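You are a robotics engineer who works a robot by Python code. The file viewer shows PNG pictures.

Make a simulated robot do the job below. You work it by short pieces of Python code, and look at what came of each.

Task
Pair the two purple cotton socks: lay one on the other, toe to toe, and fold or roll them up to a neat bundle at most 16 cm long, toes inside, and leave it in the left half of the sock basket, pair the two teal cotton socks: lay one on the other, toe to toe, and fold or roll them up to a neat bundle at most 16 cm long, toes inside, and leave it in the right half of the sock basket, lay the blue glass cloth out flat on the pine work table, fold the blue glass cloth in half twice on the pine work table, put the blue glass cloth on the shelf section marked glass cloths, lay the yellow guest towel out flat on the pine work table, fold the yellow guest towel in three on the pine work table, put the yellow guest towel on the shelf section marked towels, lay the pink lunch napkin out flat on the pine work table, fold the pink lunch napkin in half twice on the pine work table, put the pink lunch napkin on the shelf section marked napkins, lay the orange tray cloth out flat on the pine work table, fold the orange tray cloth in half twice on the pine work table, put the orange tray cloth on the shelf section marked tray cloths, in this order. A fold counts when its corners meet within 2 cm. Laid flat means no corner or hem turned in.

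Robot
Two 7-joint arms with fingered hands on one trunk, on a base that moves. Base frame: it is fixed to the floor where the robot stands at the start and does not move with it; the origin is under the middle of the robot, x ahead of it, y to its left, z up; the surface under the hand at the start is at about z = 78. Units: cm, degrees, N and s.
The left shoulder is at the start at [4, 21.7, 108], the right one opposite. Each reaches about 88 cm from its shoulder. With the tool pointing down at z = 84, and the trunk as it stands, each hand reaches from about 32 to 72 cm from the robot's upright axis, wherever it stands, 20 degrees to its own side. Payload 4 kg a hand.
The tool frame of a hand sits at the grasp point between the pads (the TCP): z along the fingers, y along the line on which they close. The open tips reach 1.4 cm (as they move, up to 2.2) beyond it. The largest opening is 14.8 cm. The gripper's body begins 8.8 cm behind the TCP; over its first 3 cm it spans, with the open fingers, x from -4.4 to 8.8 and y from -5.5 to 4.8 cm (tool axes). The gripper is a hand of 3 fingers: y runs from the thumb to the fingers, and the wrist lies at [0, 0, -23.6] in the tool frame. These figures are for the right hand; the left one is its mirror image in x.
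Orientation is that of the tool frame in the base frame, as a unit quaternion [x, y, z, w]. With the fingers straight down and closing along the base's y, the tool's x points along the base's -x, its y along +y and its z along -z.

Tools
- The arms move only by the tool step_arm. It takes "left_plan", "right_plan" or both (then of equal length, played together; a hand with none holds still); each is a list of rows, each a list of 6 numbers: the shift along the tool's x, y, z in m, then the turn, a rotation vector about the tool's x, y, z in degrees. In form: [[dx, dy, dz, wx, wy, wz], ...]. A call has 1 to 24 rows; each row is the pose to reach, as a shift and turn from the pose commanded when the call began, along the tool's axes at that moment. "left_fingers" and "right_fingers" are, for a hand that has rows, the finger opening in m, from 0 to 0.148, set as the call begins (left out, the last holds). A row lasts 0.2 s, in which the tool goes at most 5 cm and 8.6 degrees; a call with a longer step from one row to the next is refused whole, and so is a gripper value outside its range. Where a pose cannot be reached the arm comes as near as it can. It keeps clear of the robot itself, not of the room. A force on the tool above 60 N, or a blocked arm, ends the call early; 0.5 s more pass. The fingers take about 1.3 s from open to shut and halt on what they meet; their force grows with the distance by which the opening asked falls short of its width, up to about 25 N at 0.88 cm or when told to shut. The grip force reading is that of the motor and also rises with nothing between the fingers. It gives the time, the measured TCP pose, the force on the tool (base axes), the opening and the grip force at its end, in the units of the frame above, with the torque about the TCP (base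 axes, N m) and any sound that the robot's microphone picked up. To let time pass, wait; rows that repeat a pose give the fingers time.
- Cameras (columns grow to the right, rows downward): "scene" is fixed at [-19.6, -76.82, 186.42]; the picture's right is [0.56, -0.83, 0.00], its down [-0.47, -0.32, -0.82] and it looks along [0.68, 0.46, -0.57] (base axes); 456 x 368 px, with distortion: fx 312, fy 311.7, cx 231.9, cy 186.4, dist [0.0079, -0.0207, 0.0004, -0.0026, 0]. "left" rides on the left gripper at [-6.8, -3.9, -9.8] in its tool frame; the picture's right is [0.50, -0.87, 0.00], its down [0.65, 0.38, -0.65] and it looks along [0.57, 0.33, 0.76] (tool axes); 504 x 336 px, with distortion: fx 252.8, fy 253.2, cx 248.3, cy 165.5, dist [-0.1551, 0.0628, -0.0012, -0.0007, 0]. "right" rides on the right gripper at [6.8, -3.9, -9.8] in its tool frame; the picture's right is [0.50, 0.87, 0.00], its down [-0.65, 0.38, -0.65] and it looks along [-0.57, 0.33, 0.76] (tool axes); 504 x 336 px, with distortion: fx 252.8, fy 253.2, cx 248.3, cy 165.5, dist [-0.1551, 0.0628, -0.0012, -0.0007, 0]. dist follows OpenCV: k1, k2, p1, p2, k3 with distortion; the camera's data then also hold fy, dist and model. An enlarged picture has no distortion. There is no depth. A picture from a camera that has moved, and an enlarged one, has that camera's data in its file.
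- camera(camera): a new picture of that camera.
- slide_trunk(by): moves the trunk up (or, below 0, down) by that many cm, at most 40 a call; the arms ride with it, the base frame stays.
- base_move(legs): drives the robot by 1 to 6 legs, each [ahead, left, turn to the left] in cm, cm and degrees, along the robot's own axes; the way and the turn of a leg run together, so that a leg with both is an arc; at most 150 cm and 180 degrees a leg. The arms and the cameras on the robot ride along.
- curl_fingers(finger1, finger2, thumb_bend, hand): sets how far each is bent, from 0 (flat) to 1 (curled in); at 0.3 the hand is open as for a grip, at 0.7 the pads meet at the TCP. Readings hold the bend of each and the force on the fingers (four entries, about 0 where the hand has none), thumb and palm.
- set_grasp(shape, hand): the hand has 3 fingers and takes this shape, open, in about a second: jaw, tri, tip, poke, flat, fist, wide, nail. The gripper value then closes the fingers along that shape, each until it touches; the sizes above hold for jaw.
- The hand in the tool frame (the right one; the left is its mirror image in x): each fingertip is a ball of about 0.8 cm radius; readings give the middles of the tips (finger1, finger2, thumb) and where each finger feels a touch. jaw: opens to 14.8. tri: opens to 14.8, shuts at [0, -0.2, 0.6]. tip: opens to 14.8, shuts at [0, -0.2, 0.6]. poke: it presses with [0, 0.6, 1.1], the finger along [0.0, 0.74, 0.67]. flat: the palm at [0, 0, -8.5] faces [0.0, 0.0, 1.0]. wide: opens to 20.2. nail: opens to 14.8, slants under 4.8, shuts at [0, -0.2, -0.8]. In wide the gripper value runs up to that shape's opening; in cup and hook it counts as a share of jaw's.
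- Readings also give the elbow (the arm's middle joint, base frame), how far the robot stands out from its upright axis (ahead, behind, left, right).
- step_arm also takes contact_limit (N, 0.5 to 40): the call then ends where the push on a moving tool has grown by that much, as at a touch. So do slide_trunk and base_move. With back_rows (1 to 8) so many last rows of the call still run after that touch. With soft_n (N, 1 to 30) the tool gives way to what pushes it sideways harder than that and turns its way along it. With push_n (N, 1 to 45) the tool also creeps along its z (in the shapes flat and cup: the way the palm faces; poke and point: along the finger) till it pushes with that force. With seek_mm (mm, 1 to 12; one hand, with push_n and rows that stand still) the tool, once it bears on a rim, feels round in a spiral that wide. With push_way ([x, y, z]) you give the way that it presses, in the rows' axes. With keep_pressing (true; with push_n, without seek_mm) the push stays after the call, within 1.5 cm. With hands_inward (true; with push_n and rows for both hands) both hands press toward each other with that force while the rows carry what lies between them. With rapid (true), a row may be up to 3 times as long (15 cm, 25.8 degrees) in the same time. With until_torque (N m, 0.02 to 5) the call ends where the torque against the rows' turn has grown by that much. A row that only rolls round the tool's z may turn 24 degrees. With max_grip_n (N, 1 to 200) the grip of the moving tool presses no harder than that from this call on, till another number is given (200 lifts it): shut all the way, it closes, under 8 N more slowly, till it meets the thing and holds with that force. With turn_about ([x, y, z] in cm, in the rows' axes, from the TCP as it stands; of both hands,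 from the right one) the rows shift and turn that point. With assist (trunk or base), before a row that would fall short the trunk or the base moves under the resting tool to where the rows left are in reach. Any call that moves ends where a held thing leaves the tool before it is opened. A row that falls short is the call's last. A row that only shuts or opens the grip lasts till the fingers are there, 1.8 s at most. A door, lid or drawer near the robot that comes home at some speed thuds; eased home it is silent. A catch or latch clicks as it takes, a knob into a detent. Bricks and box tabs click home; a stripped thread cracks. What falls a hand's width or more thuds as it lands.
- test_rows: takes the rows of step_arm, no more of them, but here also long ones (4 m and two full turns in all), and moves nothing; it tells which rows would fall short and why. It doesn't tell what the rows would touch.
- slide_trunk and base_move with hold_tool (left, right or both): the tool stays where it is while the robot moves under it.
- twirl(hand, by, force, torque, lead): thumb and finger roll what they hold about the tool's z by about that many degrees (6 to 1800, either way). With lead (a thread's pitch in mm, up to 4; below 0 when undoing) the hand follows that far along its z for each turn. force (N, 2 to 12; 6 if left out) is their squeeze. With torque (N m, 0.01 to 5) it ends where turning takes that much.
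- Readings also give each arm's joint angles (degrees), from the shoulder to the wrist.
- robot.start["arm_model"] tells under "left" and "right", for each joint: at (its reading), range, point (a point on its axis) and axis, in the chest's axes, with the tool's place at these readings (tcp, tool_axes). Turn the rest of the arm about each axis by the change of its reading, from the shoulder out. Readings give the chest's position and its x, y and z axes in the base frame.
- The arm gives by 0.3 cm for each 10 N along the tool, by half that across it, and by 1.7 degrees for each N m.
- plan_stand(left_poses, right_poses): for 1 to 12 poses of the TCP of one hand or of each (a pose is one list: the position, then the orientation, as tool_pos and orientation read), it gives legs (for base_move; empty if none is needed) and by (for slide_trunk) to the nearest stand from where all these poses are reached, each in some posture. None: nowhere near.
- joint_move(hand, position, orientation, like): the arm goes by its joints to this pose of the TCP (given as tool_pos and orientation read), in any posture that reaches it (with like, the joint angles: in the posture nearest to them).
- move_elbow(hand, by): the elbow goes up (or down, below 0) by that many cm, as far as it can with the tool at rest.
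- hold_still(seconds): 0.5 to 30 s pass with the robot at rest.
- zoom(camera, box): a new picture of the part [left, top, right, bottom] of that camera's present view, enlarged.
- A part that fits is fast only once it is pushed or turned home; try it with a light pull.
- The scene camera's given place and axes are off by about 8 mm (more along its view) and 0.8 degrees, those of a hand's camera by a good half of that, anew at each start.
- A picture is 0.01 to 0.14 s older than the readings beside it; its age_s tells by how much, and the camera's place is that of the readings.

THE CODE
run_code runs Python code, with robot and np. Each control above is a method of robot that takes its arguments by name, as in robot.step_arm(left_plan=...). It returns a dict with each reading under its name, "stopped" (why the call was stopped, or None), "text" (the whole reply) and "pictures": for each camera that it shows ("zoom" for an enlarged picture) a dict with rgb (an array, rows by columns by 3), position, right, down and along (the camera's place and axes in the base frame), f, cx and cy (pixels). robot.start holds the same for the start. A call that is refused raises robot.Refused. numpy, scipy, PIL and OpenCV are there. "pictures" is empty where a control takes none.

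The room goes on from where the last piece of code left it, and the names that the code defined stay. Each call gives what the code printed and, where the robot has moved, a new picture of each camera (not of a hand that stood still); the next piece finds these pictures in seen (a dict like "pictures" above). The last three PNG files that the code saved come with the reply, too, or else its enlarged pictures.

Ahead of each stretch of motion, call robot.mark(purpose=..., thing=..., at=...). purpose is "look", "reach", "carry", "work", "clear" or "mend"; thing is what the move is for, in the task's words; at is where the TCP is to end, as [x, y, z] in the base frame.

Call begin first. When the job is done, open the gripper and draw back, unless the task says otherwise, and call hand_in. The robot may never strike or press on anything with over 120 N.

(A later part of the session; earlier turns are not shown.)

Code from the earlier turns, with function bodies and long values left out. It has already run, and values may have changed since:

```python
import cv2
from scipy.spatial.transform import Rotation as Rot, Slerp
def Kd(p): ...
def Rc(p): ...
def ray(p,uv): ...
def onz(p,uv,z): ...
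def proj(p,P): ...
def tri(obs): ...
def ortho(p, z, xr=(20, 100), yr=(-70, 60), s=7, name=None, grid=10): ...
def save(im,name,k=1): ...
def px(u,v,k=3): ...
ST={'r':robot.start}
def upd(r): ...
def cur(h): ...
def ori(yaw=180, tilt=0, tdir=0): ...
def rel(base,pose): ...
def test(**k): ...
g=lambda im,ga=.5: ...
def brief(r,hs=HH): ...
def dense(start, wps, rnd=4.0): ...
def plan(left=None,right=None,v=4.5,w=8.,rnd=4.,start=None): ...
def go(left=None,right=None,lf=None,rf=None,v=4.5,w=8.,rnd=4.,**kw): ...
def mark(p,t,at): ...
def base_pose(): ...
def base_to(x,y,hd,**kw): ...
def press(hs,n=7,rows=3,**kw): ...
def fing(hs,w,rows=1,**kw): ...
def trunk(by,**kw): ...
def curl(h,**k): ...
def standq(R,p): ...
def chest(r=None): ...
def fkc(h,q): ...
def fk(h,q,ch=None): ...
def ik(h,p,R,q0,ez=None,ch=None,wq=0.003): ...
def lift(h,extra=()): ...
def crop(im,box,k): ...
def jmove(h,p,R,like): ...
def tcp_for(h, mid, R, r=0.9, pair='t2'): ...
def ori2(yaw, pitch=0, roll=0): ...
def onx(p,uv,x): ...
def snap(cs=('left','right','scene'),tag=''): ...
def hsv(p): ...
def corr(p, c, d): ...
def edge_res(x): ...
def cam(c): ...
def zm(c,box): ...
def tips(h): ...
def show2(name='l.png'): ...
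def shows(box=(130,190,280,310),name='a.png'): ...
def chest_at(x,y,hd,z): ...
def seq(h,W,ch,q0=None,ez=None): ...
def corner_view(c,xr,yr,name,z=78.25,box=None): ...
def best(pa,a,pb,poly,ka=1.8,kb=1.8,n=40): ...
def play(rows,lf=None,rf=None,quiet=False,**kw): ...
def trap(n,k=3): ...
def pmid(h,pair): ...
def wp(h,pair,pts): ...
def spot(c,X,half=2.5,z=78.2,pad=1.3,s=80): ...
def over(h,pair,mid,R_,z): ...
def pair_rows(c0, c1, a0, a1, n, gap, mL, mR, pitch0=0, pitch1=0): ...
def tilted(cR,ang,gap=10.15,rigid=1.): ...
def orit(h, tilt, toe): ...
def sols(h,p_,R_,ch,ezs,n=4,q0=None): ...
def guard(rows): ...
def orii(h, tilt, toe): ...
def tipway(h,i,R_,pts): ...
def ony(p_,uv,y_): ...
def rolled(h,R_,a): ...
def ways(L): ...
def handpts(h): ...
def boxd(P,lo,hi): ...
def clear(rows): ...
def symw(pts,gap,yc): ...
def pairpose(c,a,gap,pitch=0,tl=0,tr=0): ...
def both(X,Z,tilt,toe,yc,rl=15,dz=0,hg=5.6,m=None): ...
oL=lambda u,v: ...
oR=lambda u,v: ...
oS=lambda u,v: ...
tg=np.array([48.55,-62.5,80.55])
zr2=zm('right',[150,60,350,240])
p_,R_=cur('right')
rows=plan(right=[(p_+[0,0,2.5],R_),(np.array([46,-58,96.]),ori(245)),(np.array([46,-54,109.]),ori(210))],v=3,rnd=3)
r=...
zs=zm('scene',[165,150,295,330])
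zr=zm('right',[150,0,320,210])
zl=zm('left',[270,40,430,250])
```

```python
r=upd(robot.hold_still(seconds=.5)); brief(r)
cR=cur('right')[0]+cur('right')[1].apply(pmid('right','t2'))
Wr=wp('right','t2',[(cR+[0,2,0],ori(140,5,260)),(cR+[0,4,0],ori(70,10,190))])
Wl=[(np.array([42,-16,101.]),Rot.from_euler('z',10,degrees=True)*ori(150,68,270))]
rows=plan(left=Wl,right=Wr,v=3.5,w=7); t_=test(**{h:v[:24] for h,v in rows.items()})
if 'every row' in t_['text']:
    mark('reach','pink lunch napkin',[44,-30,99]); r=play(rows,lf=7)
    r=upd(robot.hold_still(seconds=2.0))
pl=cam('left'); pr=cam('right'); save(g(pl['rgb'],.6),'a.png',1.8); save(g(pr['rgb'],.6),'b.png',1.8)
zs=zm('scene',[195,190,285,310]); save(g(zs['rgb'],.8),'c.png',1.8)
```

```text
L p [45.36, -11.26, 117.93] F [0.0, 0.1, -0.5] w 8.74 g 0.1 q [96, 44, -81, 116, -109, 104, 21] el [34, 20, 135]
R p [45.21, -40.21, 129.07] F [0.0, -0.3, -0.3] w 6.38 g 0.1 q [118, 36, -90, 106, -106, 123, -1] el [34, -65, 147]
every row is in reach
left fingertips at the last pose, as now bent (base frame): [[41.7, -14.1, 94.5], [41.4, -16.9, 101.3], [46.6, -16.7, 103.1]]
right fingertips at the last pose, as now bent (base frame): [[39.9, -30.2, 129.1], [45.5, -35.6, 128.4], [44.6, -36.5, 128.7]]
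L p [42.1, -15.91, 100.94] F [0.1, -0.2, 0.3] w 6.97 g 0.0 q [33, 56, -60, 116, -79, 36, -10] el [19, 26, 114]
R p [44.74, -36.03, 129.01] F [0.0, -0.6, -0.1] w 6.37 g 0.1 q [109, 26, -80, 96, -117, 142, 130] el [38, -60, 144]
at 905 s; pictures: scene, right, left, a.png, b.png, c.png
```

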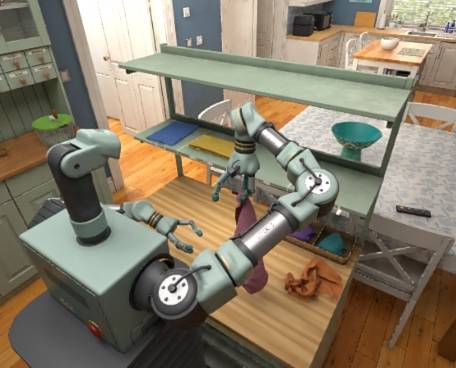

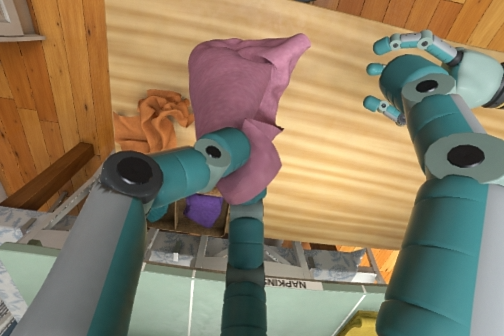

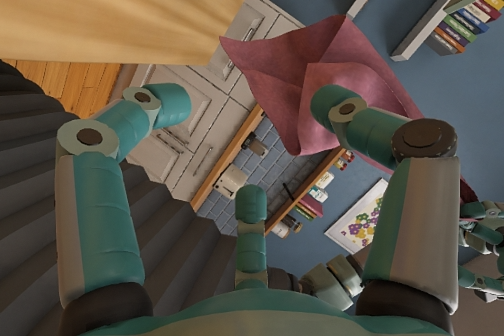

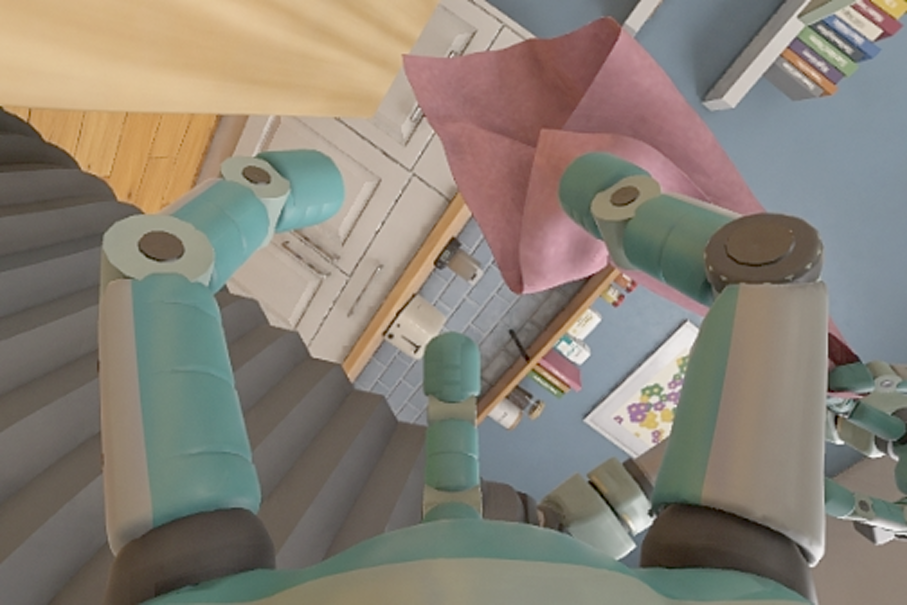

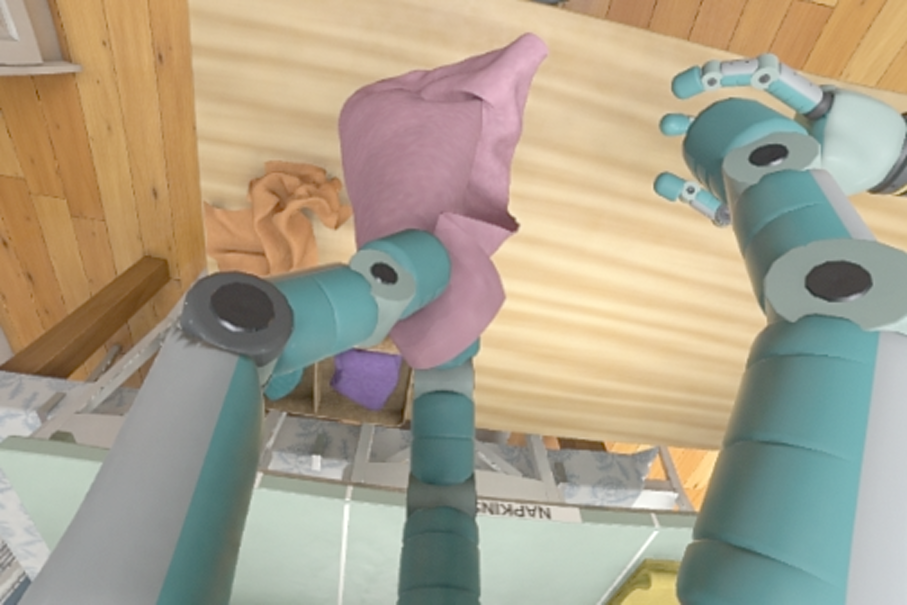

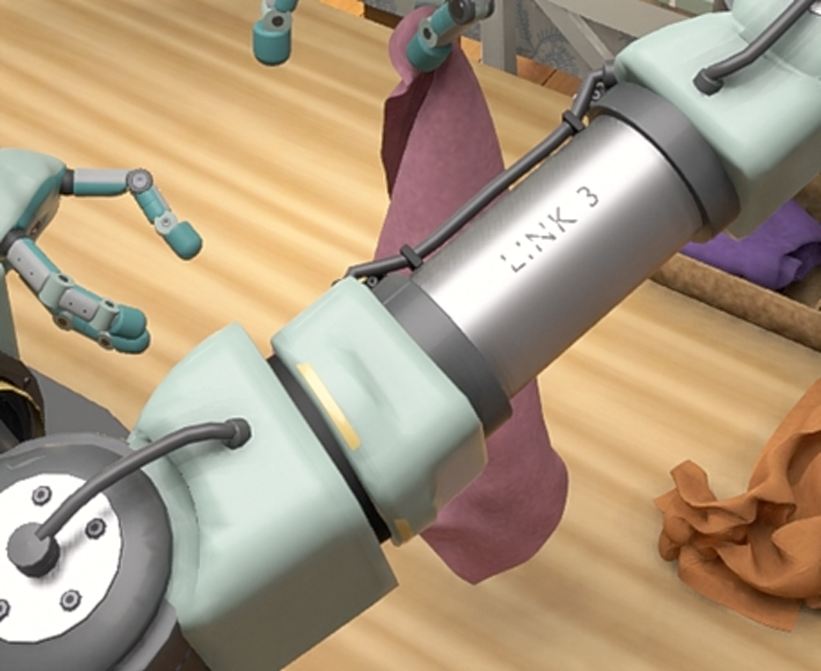

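```python
zl=zm('left',[210,0,430,175]); save(g(zl['rgb'],.55),'a.png',1.8)
zr=zm('right',[175,15,325,150]); save(g(zr['rgb'],.6),'b.png',1.8)
```

```text
at 905 s; pictures: a.png, b.png
```

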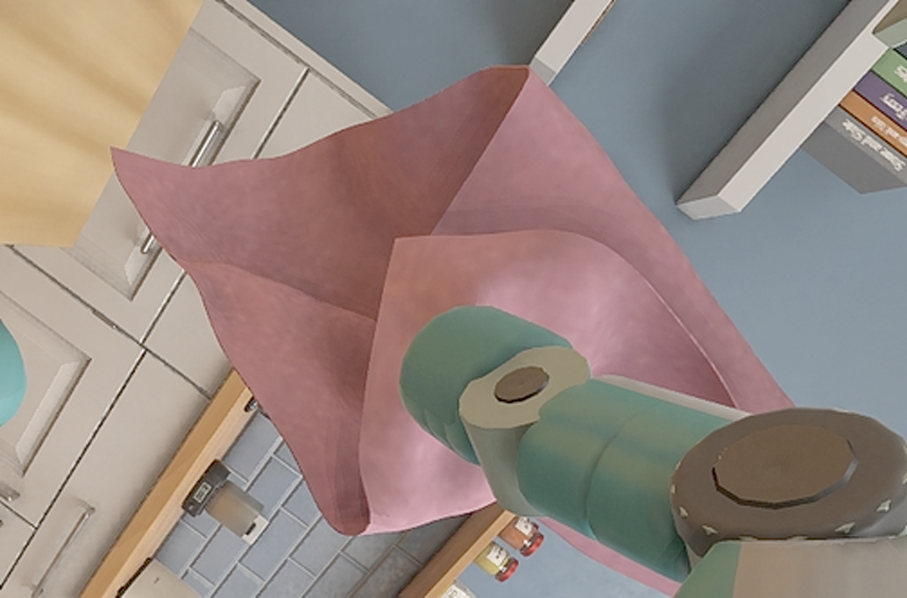

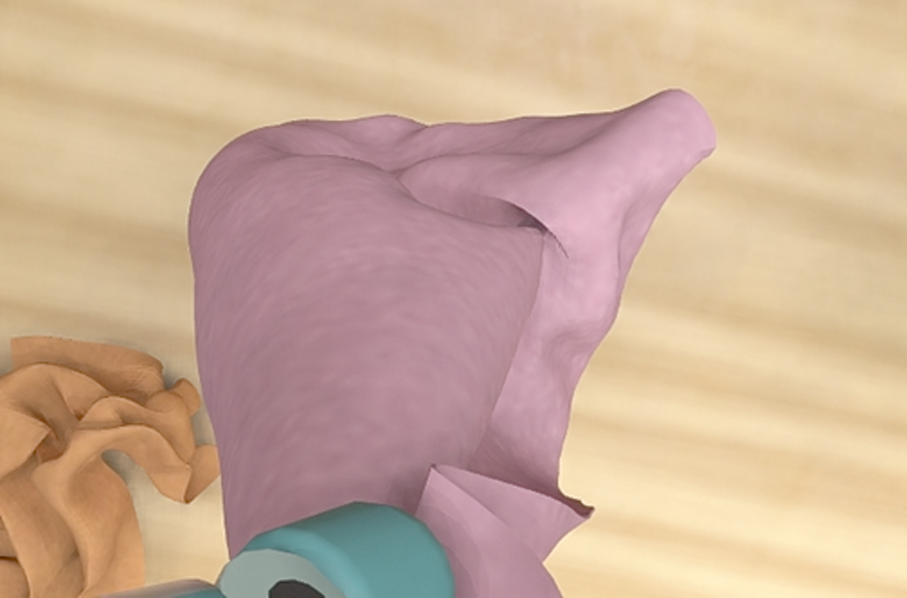

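```python
K,e=tri([(zl,px(396,238,1.8)),(zr,px(568,257,1.8))]); print('K',K.round(2),np.round(e,2))
print('ridge',tri([(zl,px(362,533,1.8)),(zr,px(712,148,1.8))]))
print('far fold',tri([(zl,px(527,66,1.8)),(zr,px(560,490,1.8))]))
for s_ in [(460,235),(540,230),(600,245),(660,295),(720,375)]:
    print('side edge',best(zl,s_,zr,[(568,257),(545,225),(510,202),(460,192),(420,195),(400,178)],1.8,1.8))
for s_ in [(385,285),(372,350),(360,440)]:
    print('bottom edge',best(zl,s_,zr,[(568,257),(590,290),(612,310),(635,260),(670,195),(712,148)],1.8,1.8))
```

```text
K [ 46.03 -31.18 100.25] [1.26 1.26]
ridge (array([ 40.07, -28.34, 105.18]), [0.26445899718505433, 0.26445899718505184])
far fold (array([ 52.84, -29.63, 100.75]), [0.3509999465202982, 0.3509999465203013])
side edge (array([ 46.51, -31.27, 101.69]), 1.94, array([568., 257.]))
side edge (array([ 47.09, -31.28, 103.37]), 2.76, array([568., 257.]))
side edge (array([ 47.29, -31.34, 104.94]), 3.19, array([568., 257.]))
side edge (array([ 47.1 , -31.62, 107.29]), 3.33, array([568., 257.]))
side edge (array([ 46.55, -32.13, 110.51]), 3.22, array([568., 257.]))
bottom edge (array([ 46.07, -29.34, 101.04]), 0.0, array([613., 309.]))
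bottom edge (array([ 44.39, -29.2 , 101.91]), 0.0, array([633., 265.]))
bottom edge (array([ 42.03, -28.91, 103.32]), 0.0, array([668., 198.]))
at 905 s; pictures: none, as the robot has not moved
```

```python
def epi(pa,uvs,pb,ys,name,ka=1.8,ga=.6):
    im=cv2.resize(g(pb['rgb'],ga),None,fx=1.8,fy=1.8,interpolation=cv2.INTER_CUBIC); cols=[(255,255,0),(0,255,255),(0,255,0),(255,128,0),(0,0,255)]
    for uv,c in zip(uvs,cols):
        for y_ in ys:
            X=ony(pa,[px(*uv,ka)],y_); q=(proj(pb,X)[0]+.5)*1.8-.5
            cv2.circle(im,(int(q[0]),int(q[1])),2,c,-1)
            if abs(y_-round(y_/2)*2)<1e-6: cv2.putText(im,'%d'%y_,(int(q[0])+3,int(q[1])),0,.35,c,1)
    save(im,name)
epi(zl,[(396,238),(540,230),(660,295),(527,66),(112,147)],zr,np.arange(-42,-25,1.),'a.png')
for y_ in (-28,-29,-30,-31,-32): print(ony(zl,[px(396,238,1.8)],y_).round(1))
```

```text
[ 47.3 -28.  100.5]
[ 47.3 -29.  100.5]
[ 47.3 -30.  100.5]
[ 47.3 -31.  100.4]
[ 47.3 -32.  100.4]
at 905 s; pictures: a.png
```

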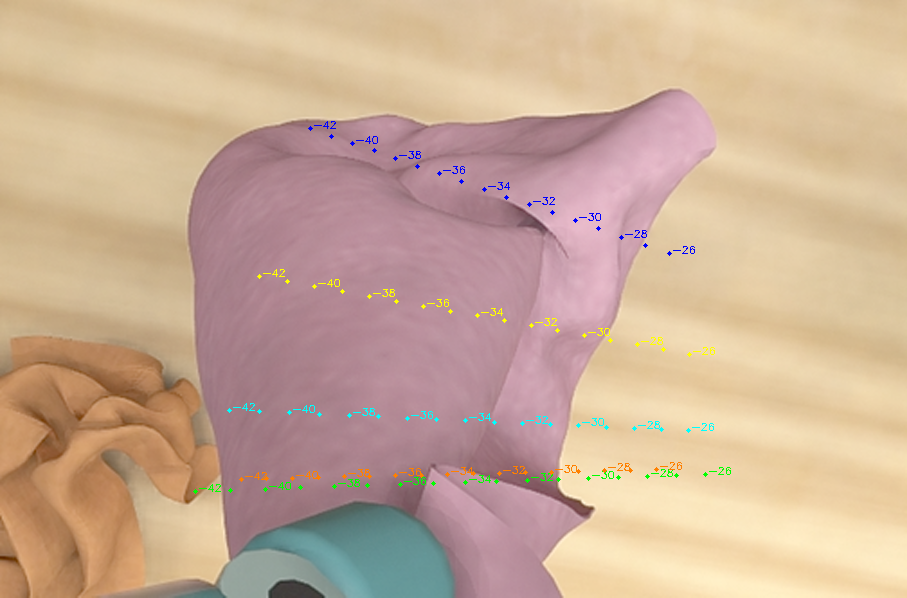

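```python
cR=cur('right')[0]+cur('right')[1].apply(pmid('right','t2'))
Wr=wp('right','t2',[(cR+[3,0,0],ori(155,12,275))])
Wl=[(np.array([42,-21,101.5]),Rot.from_euler('z',0,degrees=True)*ori(150,75,270))]
rows=plan(left=Wl,right=Wr,v=2.5,w=5.5); t_=test(**rows)
if 'every row' in t_['text']:
    r=play(rows); r=upd(robot.hold_still(seconds=3.0))
zl=zm('left',[170,0,420,190]); save(g(zl['rgb'],.55),'a.png',1.8)
zr=zm('right',[175,15,335,160]); save(g(zr['rgb'],.6),'b.png',1.8)
```

```text
every row is in reach
left fingertips at the last pose, as now bent (base frame): [[42.0, -20.5, 97.2], [38.3, -22.2, 103.4], [45.6, -22.2, 103.4]]
right fingertips at the last pose, as now bent (base frame): [[41.8, -40.7, 129.3], [47.8, -35.5, 128.4], [48.5, -36.6, 128.8]]
L p [41.87, -21.08, 101.52] F [-0.4, -0.1, 0.4] w 6.97 g 0.2 q [34, 46, -58, 108, -72, 47, -27] el [22, 22, 111]
R p [48.05, -36.43, 129.31] F [0.1, -0.1, 0.1] w 6.37 g 0.0 q [121, 22, -98, 96, -112, 129, 51] el [36, -57, 150]
at 912 s; pictures: scene, right, left, a.png, b.png
```

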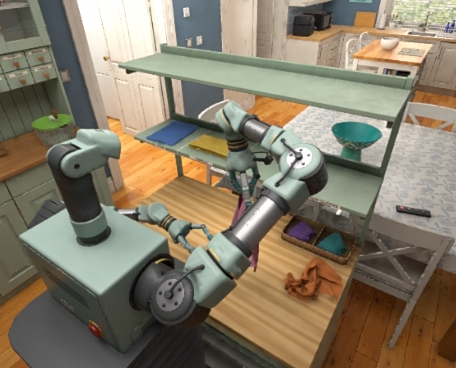

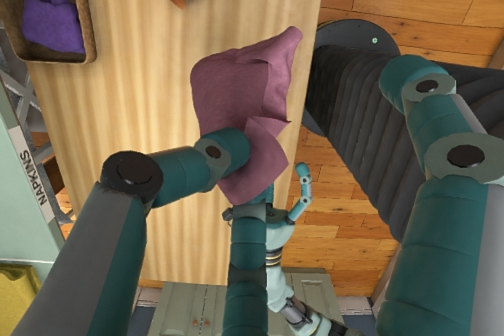

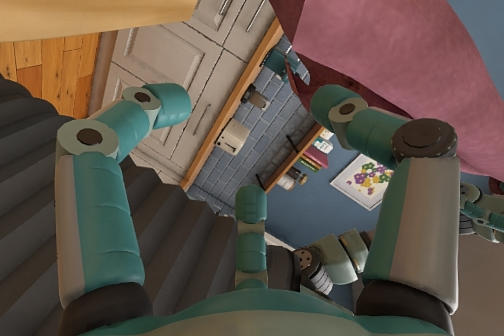

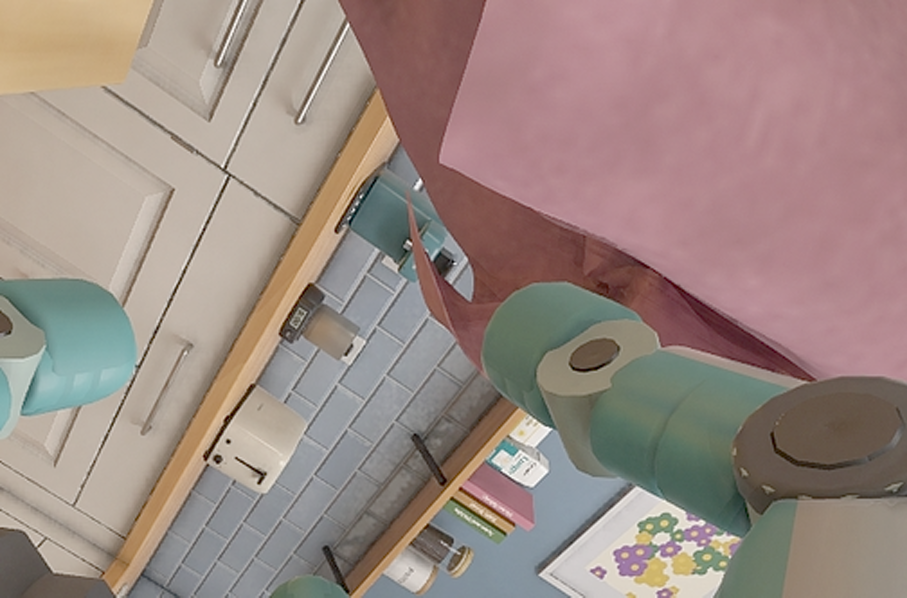

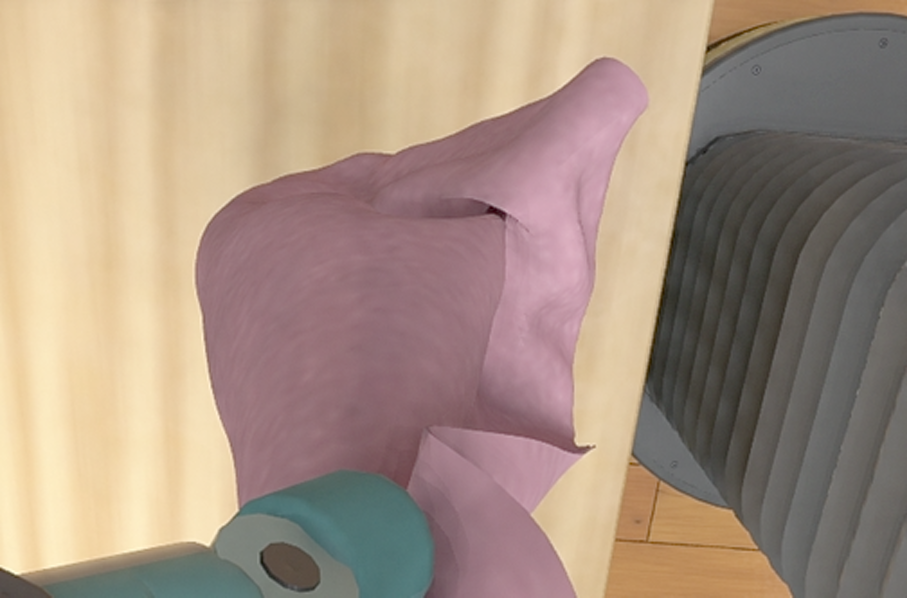

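```python
zl=zm('left',[250,20,350,110]); save(g(zl['rgb'],.5),'b.png',1.8); zl0=zm('left',[170,0,420,190]); zr=zm('right',[175,15,335,160])
epi(zl0,[(408,195),(440,161),(432,300),(470,298)],zr,np.arange(-44,-23,1.),'a.png')
for y_ in (-28,-30,-32,-34,-36): print(ony(zl0,[px(408,195,1.8)],y_).round(1),ony(zl0,[px(440,161,1.8)],y_).round(1))
zs=zm('scene',[225,195,280,280]); save(g(zs['rgb'],.8),'c.png',1.8)
```

```text
[ 45.5 -28.  100.6] [ 46.5 -28.  100.8]
[ 45.1 -30.  100.6] [ 46.2 -30.  100.8]
[ 44.8 -32.  100.6] [ 45.9 -32.  100.8]
[ 44.4 -34.  100.6] [ 45.7 -34.  100.8]
[ 44.  -36.  100.6] [ 45.4 -36.  100.8]
at 913 s; pictures: b.png, a.png, c.png
```

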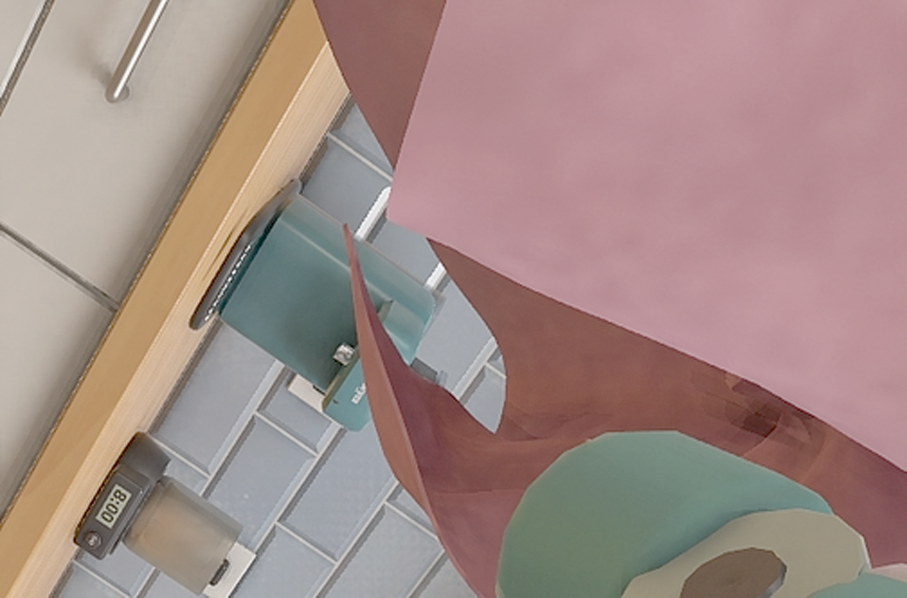

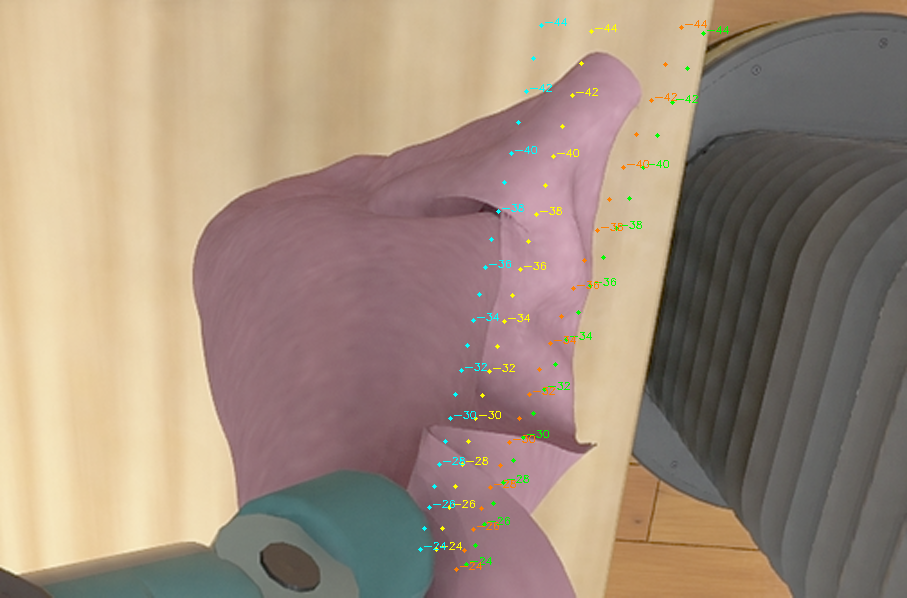

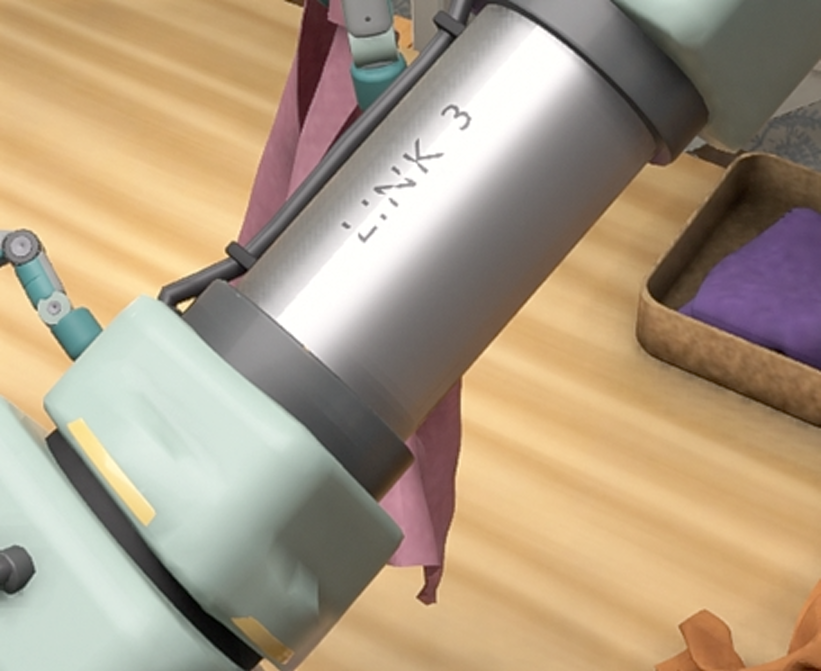

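```python
curl('left',finger1=.38,finger2=.59,thumb_bend=.59)
Rs=Rot.from_euler('z',20,degrees=True)*ori(150,75,270); mcL=np.array([.3,-.25,.5])
G=np.array([42.6,-35.4,102.9]); ax_=np.array([np.cos(np.radians(290)),np.sin(np.radians(290)),0])
Wl=[(G-4.5*ax_-Rs.apply(mcL),Rs)]
rows=plan(left=Wl,v=2.5); t_=test(**rows)
if 'every row' in t_['text']: r=play(rows); print(tips('left').round(1))
zl2=zm('left',[200,30,380,190]); save(g(zl2['rgb'],.5),'a.png',1.8)
```

```text
left bend [0.38, 0.59, 0.59] tips [[-5.77, 3.34, 0.56], [2.49, 1.44, 0.52], [-0.07, -2.89, 0.52]] w 6.96 g 0.1 ff [0.0, 0.0, 0.1, 0.0, 0.0, 0.0] F [-0.2, -0.8, -0.5] None
every row is in reach
left fingertips at the last pose, as now bent (base frame): [[40.6, -29.6, 96.1], [39.0, -32.4, 104.0], [43.7, -30.7, 104.0]]
L p [40.97, -30.88, 102.73] F [-0.3, 0.1, 0.0] w 6.97 g 0.1 q [24, 34, -57, 124, -144, 35, 46] el [20, 15, 104]
[[ 40.6 -29.8  96.1]
 [ 38.9 -32.6 104. ]
 [ 43.6 -30.8 103.9]]
at 916 s; pictures: scene, left, a.png
```

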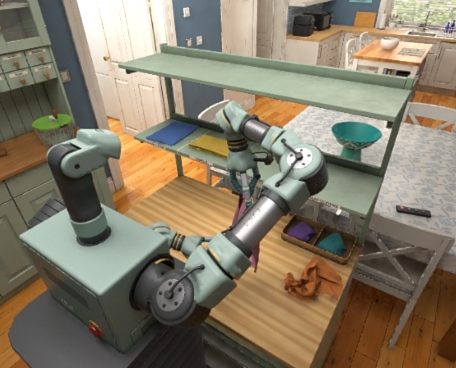

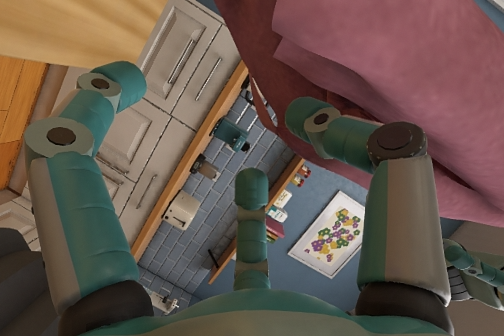

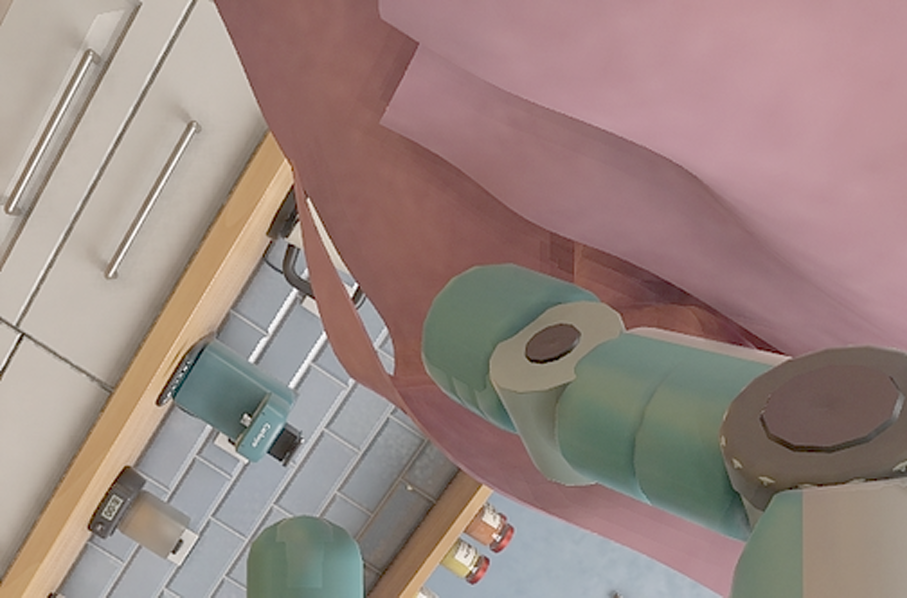

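```python
K,e=tri([(zl,px(346,226,1.8)),(zl2,px(292,160,1.8))]); print('K',K.round(2),np.round(e,2))
print('F',tri([(zl,px(387,217,1.8)),(zl2,px(380,15,1.8))]))
print('notch',tri([(zl,px(497,432,1.8)),(zl2,px(393,373,1.8))]))
for s_ in [(356,290),(385,400),(410,470),(440,540)]:
    print('side',best(zl,s_,zl2,[(292,160),(305,205),(335,265),(370,340),(395,390),(440,445),(500,495),(600,540)],1.8,1.8))
print('K2 ray',[ony(zl2,[px(380,121,1.8)],y_).round(1) for y_ in (-33,-35,-37)])
zr=zm('right',[175,15,335,160]); epi(zl2,[(292,160),(380,121),(393,373)],zr,np.arange(-44,-26,1.),'a.png')
```

```text
K [ 44.61 -34.25 100.38] [0.05 0.05]
F (array([ 45.97, -28.37, 100.79]), [0.002210072583504557, 0.002210072583489766])
notch (array([ 42.05, -40.86, 104.86]), [0.10791354381701372, 0.10791354381703559])
side (array([ 44.02, -34.12, 101.06]), 0.0, array([310., 214.]))
side (array([ 43.37, -32.53, 102.23]), 0.0, array([347., 290.]))
side (array([ 42.89, -32.08, 103.05]), 0.0, array([374., 348.]))
side (array([ 42.49, -31.5 , 103.92]), 0.01, array([408., 406.]))
K2 ray [array([ 45.7, -33. , 101.3]), array([ 46. , -35. , 101.2]), array([ 46.3, -37. , 101.2])]
at 916 s; pictures: a.png
```

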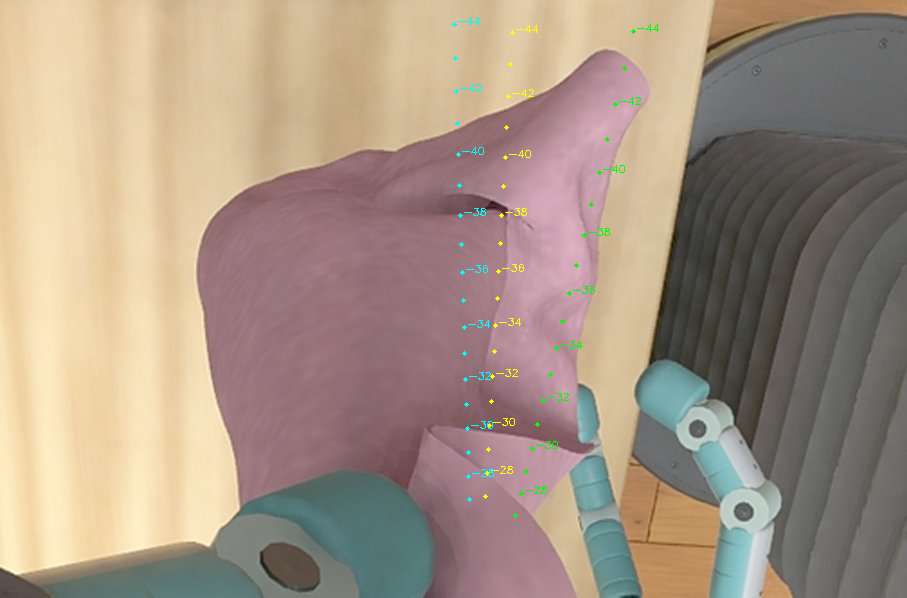

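```python
G=np.array([42.6,-34.8,102.9])
rows=plan(left=[(G-Rs.apply(mcL),Rs)],v=1.6); t_=test(**rows)
if 'every row' in t_['text']:
    r=play(rows); print(tips('left').round(1))
    zl2=zm('left',[180,40,360,220]); save(g(zl2['rgb'],.5),'a.png',1.8)
    curl('left',finger2=.745,thumb_bend=.745)
    zl3=zm('left',[180,40,360,220]); save(g(zl3['rgb'],.5),'b.png',1.8)
```

```text
every row is in reach
left fingertips at the last pose, as now bent (base frame): [[42.0, -32.9, 96.1], [40.4, -35.8, 103.9], [45.0, -34.1, 103.9]]
L p [42.34, -34.22, 102.68] F [0.4, 0.5, 0.4] w 6.97 g 0.2 q [26, 27, -58, 121, -147, 38, 46] el [22, 12, 103]
[[ 41.9 -33.1  96.1]
 [ 40.3 -35.9 103.9]
 [ 45.  -34.2 103.9]]
left bend [0.38, 0.68, 0.71] tips [[-5.77, 3.34, 0.56], [1.06, 0.68, 0.52], [-0.06, -0.4, 0.28]] w 5.38 g 0.0 ff [0.0, 0.0, 0.0, 0.0, 0.0, 0.0] F [-0.5, -0.1, 0.0] None
at 919 s; pictures: scene, left, a.png, b.png
```

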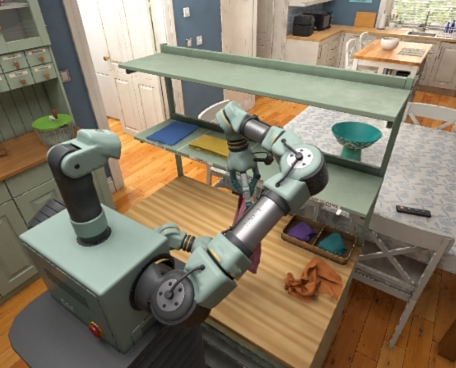

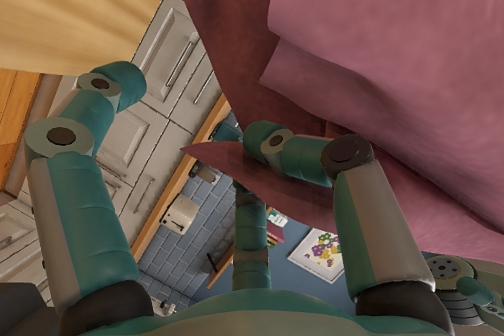

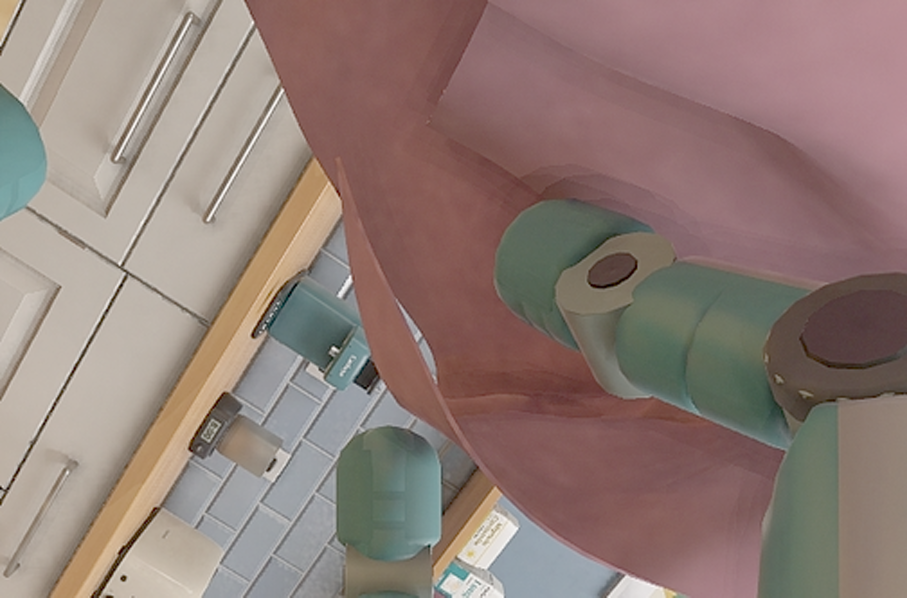

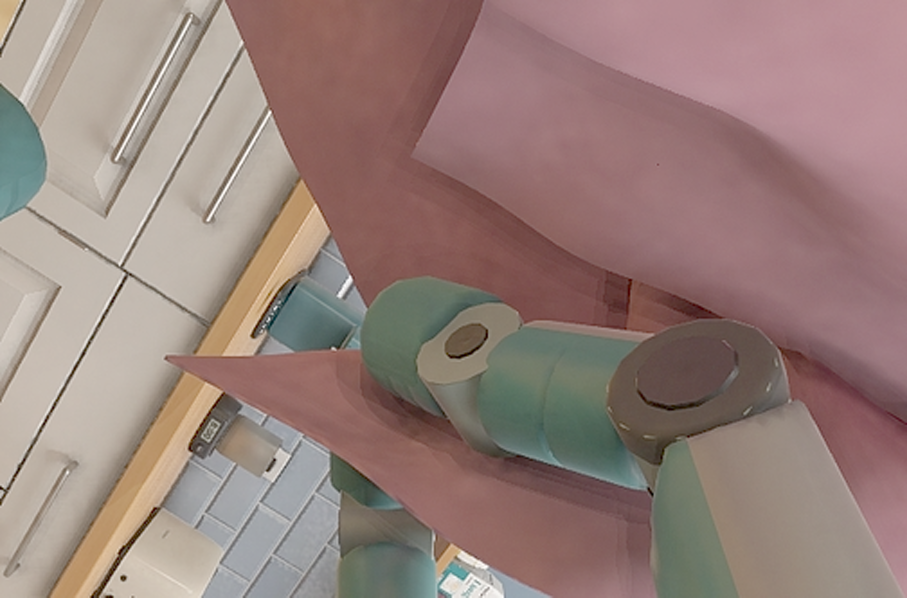

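```python
curl('right',finger1=.15)
mark('work','pink lunch napkin',[44,-11.3,119])
Wl=wp('left','t2',[((41.5,-24,106),Rot.from_euler('z',10,degrees=True)*ori(150,55,270)),((44,-11.3,119),ori(150))])
Wr=wp('right','t2',[((46,-37,125),ori(115,10,200)),((44,-37.8,119),ori(55,15,90))])
rows=plan(left=Wl,right=Wr,v=2.8,w=7,rnd=8)
mL=pmid('left','t2'); mR=pmid('right','t2')
print([round(float(np.linalg.norm(a[0]+a[1].apply(mL)-b[0]-b[1].apply(mR))),1) for a,b in zip(rows['left'],rows['right'])])
t_=test(**rows)
if 'every row' in t_['text']: r=play(rows); r=upd(robot.hold_still(seconds=1))
zs=zm('scene',[165,170,285,320]); save(g(zs['rgb'],.8),'a.png',1.8)
```

```text
right bend [0.15, 0.7, 0.71] tips [[8.65, 4.93, -0.27], [-0.6, 0.76, 0.52], [0.04, -0.47, 0.41]] w 8.69 g 0.2 ff [0.1, 0.0, 0.0, 0.0, 0.0, 0.0] F [0.5, -0.2, -1.3] None
[25.9, 25.0, 24.3, 23.8, 23.2, 22.5, 22.1, 21.9, 21.7, 21.8, 22.0, 22.6, 23.4, 24.5, 25.8, 26.5]
every row is in reach
left fingertips at the last pose, as now bent (base frame): [[44.4, -4.3, 118.8], [43.2, -11.4, 118.8], [44.7, -11.2, 119.1]]
right fingertips at the last pose, as now bent (base frame): [[39.5, -29.4, 122.0], [44.7, -37.6, 119.0], [43.5, -38.2, 118.9]]
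L p [44.3, -10.95, 119.44] F [0.3, -0.2, -0.3] w 5.42 g 0.2 q [104, 35, -86, 115, -115, 118, 11] el [36, 16, 140]
R p [43.87, -37.98, 119.5] F [0.0, -0.1, -0.4] w 8.69 g 0.2 q [86, 42, -63, 119, -119, 120, 163] el [35, -68, 132]
at 929 s; pictures: scene, right, left, a.png
```

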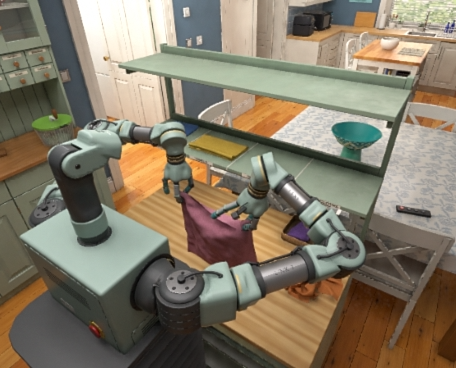

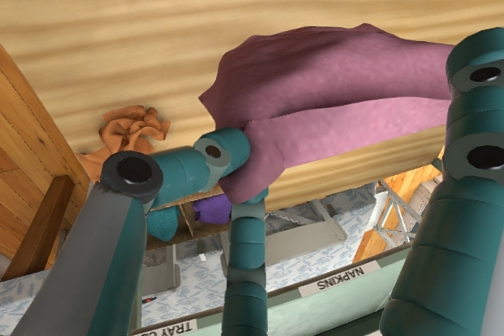

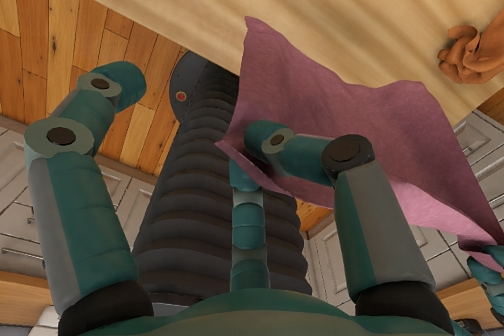

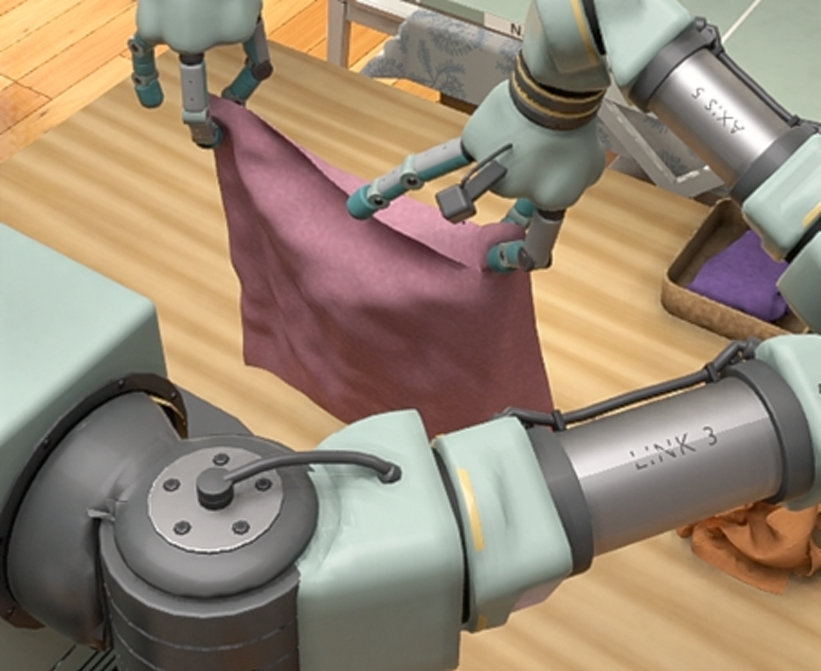

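```python
trunk(122-ST['r']['chest position'][2])
W_={'left':[(cur('left')[0]+[0,1,0],cur('left')[1])],'right':[(cur('right')[0]+[0,-1,0],cur('right')[1])]}
r=go(**W_,v=.8)
zs=zm('scene',[175,200,275,320]); save(g(zs['rgb'],.8),'a.png',1.8)
zr=zm('right',[170,10,470,220]); save(g(zr['rgb'],.7),'b.png',1.8)
zl=zm('left',[200,0,504,280]); save(g(zl['rgb'],.7),'c.png',1.8)
```

```text
chest [2.44, -24.73, 122.0] None
L p [44.42, -10.05, 109.43] F [0.8, -1.2, -0.1] w 5.42 g 0.1 q [104, 37, -87, 116, -114, 117, 10] el [36, 17, 130]
R p [43.62, -39.1, 109.48] F [0.4, 2.8, 0.7] w 8.68 g 0.0 q [86, 43, -63, 119, -119, 121, 161] el [34, -69, 121]
at 934 s; pictures: scene, right, left, a.png, b.png, c.png
```

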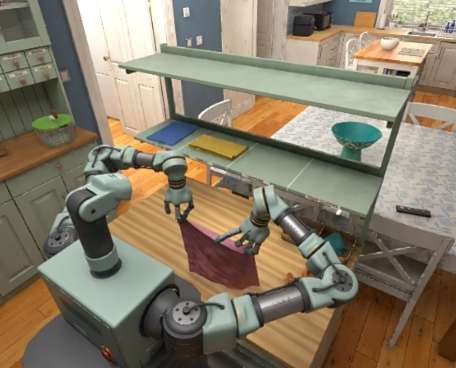

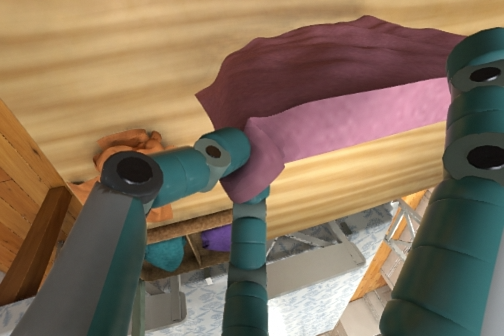

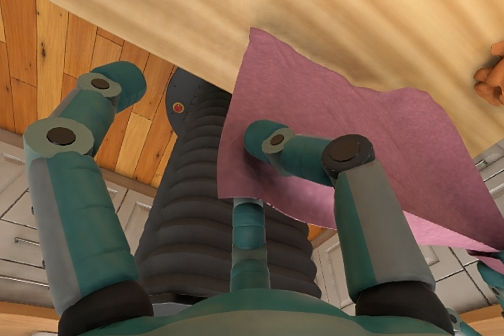

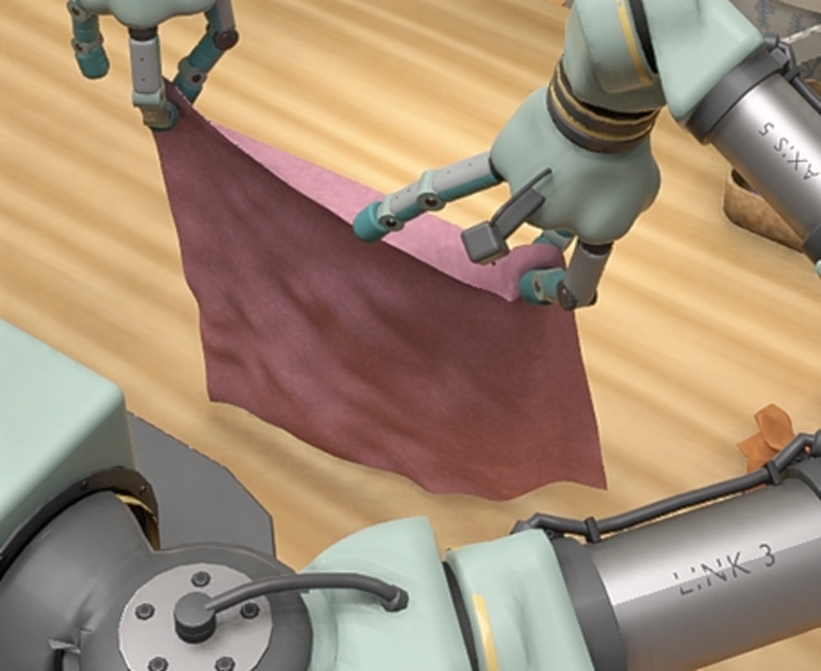

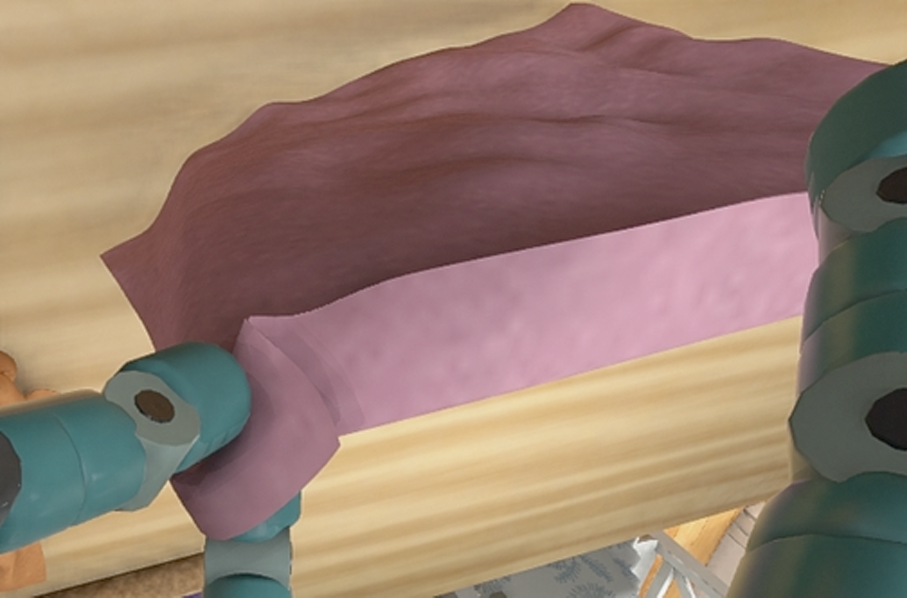

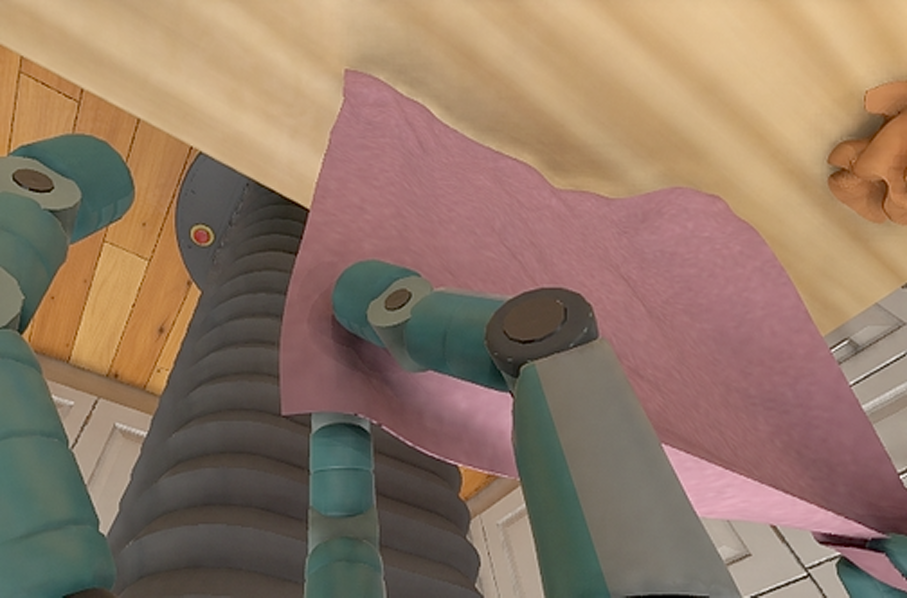

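```python
print('bottom R',tri([(zs,px(606,489,1.8)),(zr,px(101,256,1.8))])); print('bottom L',tri([(zs,px(210,400,1.8)),(zl,px(346,70,1.8))]))
mL=pmid('left','t2'); mR=pmid('right','t2')
cL=cur('left')[0]+cur('left')[1].apply(mL); cR=cur('right')[0]+cur('right')[1].apply(mR); print(cL,cR)
def lay2(pts,gap,yc,yr=62):
    return dict(left=wp('left','t2',[((x_,yc+gap/2,z_),ori2(150,pt)) for x_,z_,pt in pts]),right=wp('right','t2',[((x_,yc-gap/2,z_),ori2(yr,pt,14)) for x_,z_,pt in pts]))
W_=lay2([(37.5,111,0),(38.5,107.5,2),(51,95,8),(65,80.4,16)],28.0,-24.5,68)
rows=plan(**W_,v=2.4,rnd=1.5); t_=test(**{h:v[:24] for h,v in rows.items()})
```

```text
bottom R (array([ 52.5 , -40.39,  80.28]), [0.1586193251272057, 0.15861932512721177])
bottom L (array([ 44.12, -10.23,  78.86]), [0.20546105833853318, 0.20546105833854297])
[ 44.03 -10.31 109.11] [ 43.93 -39.02 109.02]
every row is in reach
left fingertips at the last pose, as now bent (base frame): [[65.4, -3.4, 80.2], [64.2, -10.5, 80.0], [65.6, -10.3, 80.6]]
right fingertips at the last pose, as now bent (base frame): [[58.2, -31.2, 81.1], [65.5, -38.2, 80.5], [64.6, -39.1, 80.1]]
at 935 s; pictures: scene
```

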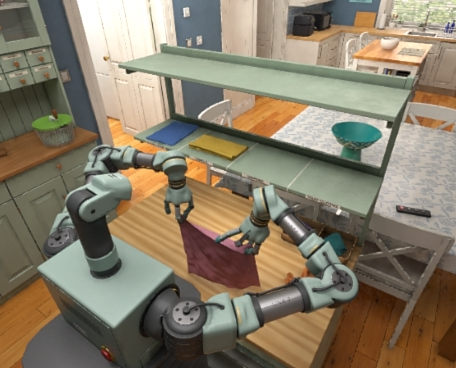

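```python
def lay2(pts,gap,yc):
    return dict(left=wp('left','t2',[((x_,yc+gap/2,z_),ori2(150,pt)) for x_,z_,pt,yr,rl in pts]),right=wp('right','t2',[((x_,yc-gap/2,z_),ori2(yr,pt,rl)) for x_,z_,pt,yr,rl in pts]))
for yr,rl in ((48,5),(55,8),(60,8)):
    W_=lay2([(35.5,109.5,0,yr+4,rl),(36,106.3,0,yr+4,rl),(45,105,4,yr,rl),(57,93.5,12,yr,rl),(70,80.5,24,yr,rl)],28.1,-24.6)
    rows=plan(**W_,v=2.6,rnd=1.5); print(yr,rl,len(rows['left'])); t_=test(**{h:v[1::2]+[v[-1]] for h,v in rows.items()})
    if 'every row' in t_['text']: break
```

```text
48 5 23
every row is in reach
left fingertips at the last pose, as now bent (base frame): [[70.4, -3.5, 80.3], [69.3, -10.5, 80.0], [70.6, -10.3, 80.7]]
right fingertips at the last pose, as now bent (base frame): [[66.3, -29.3, 80.5], [70.6, -38.6, 80.6], [69.4, -39.0, 80.2]]
at 935 s; pictures: scene
```

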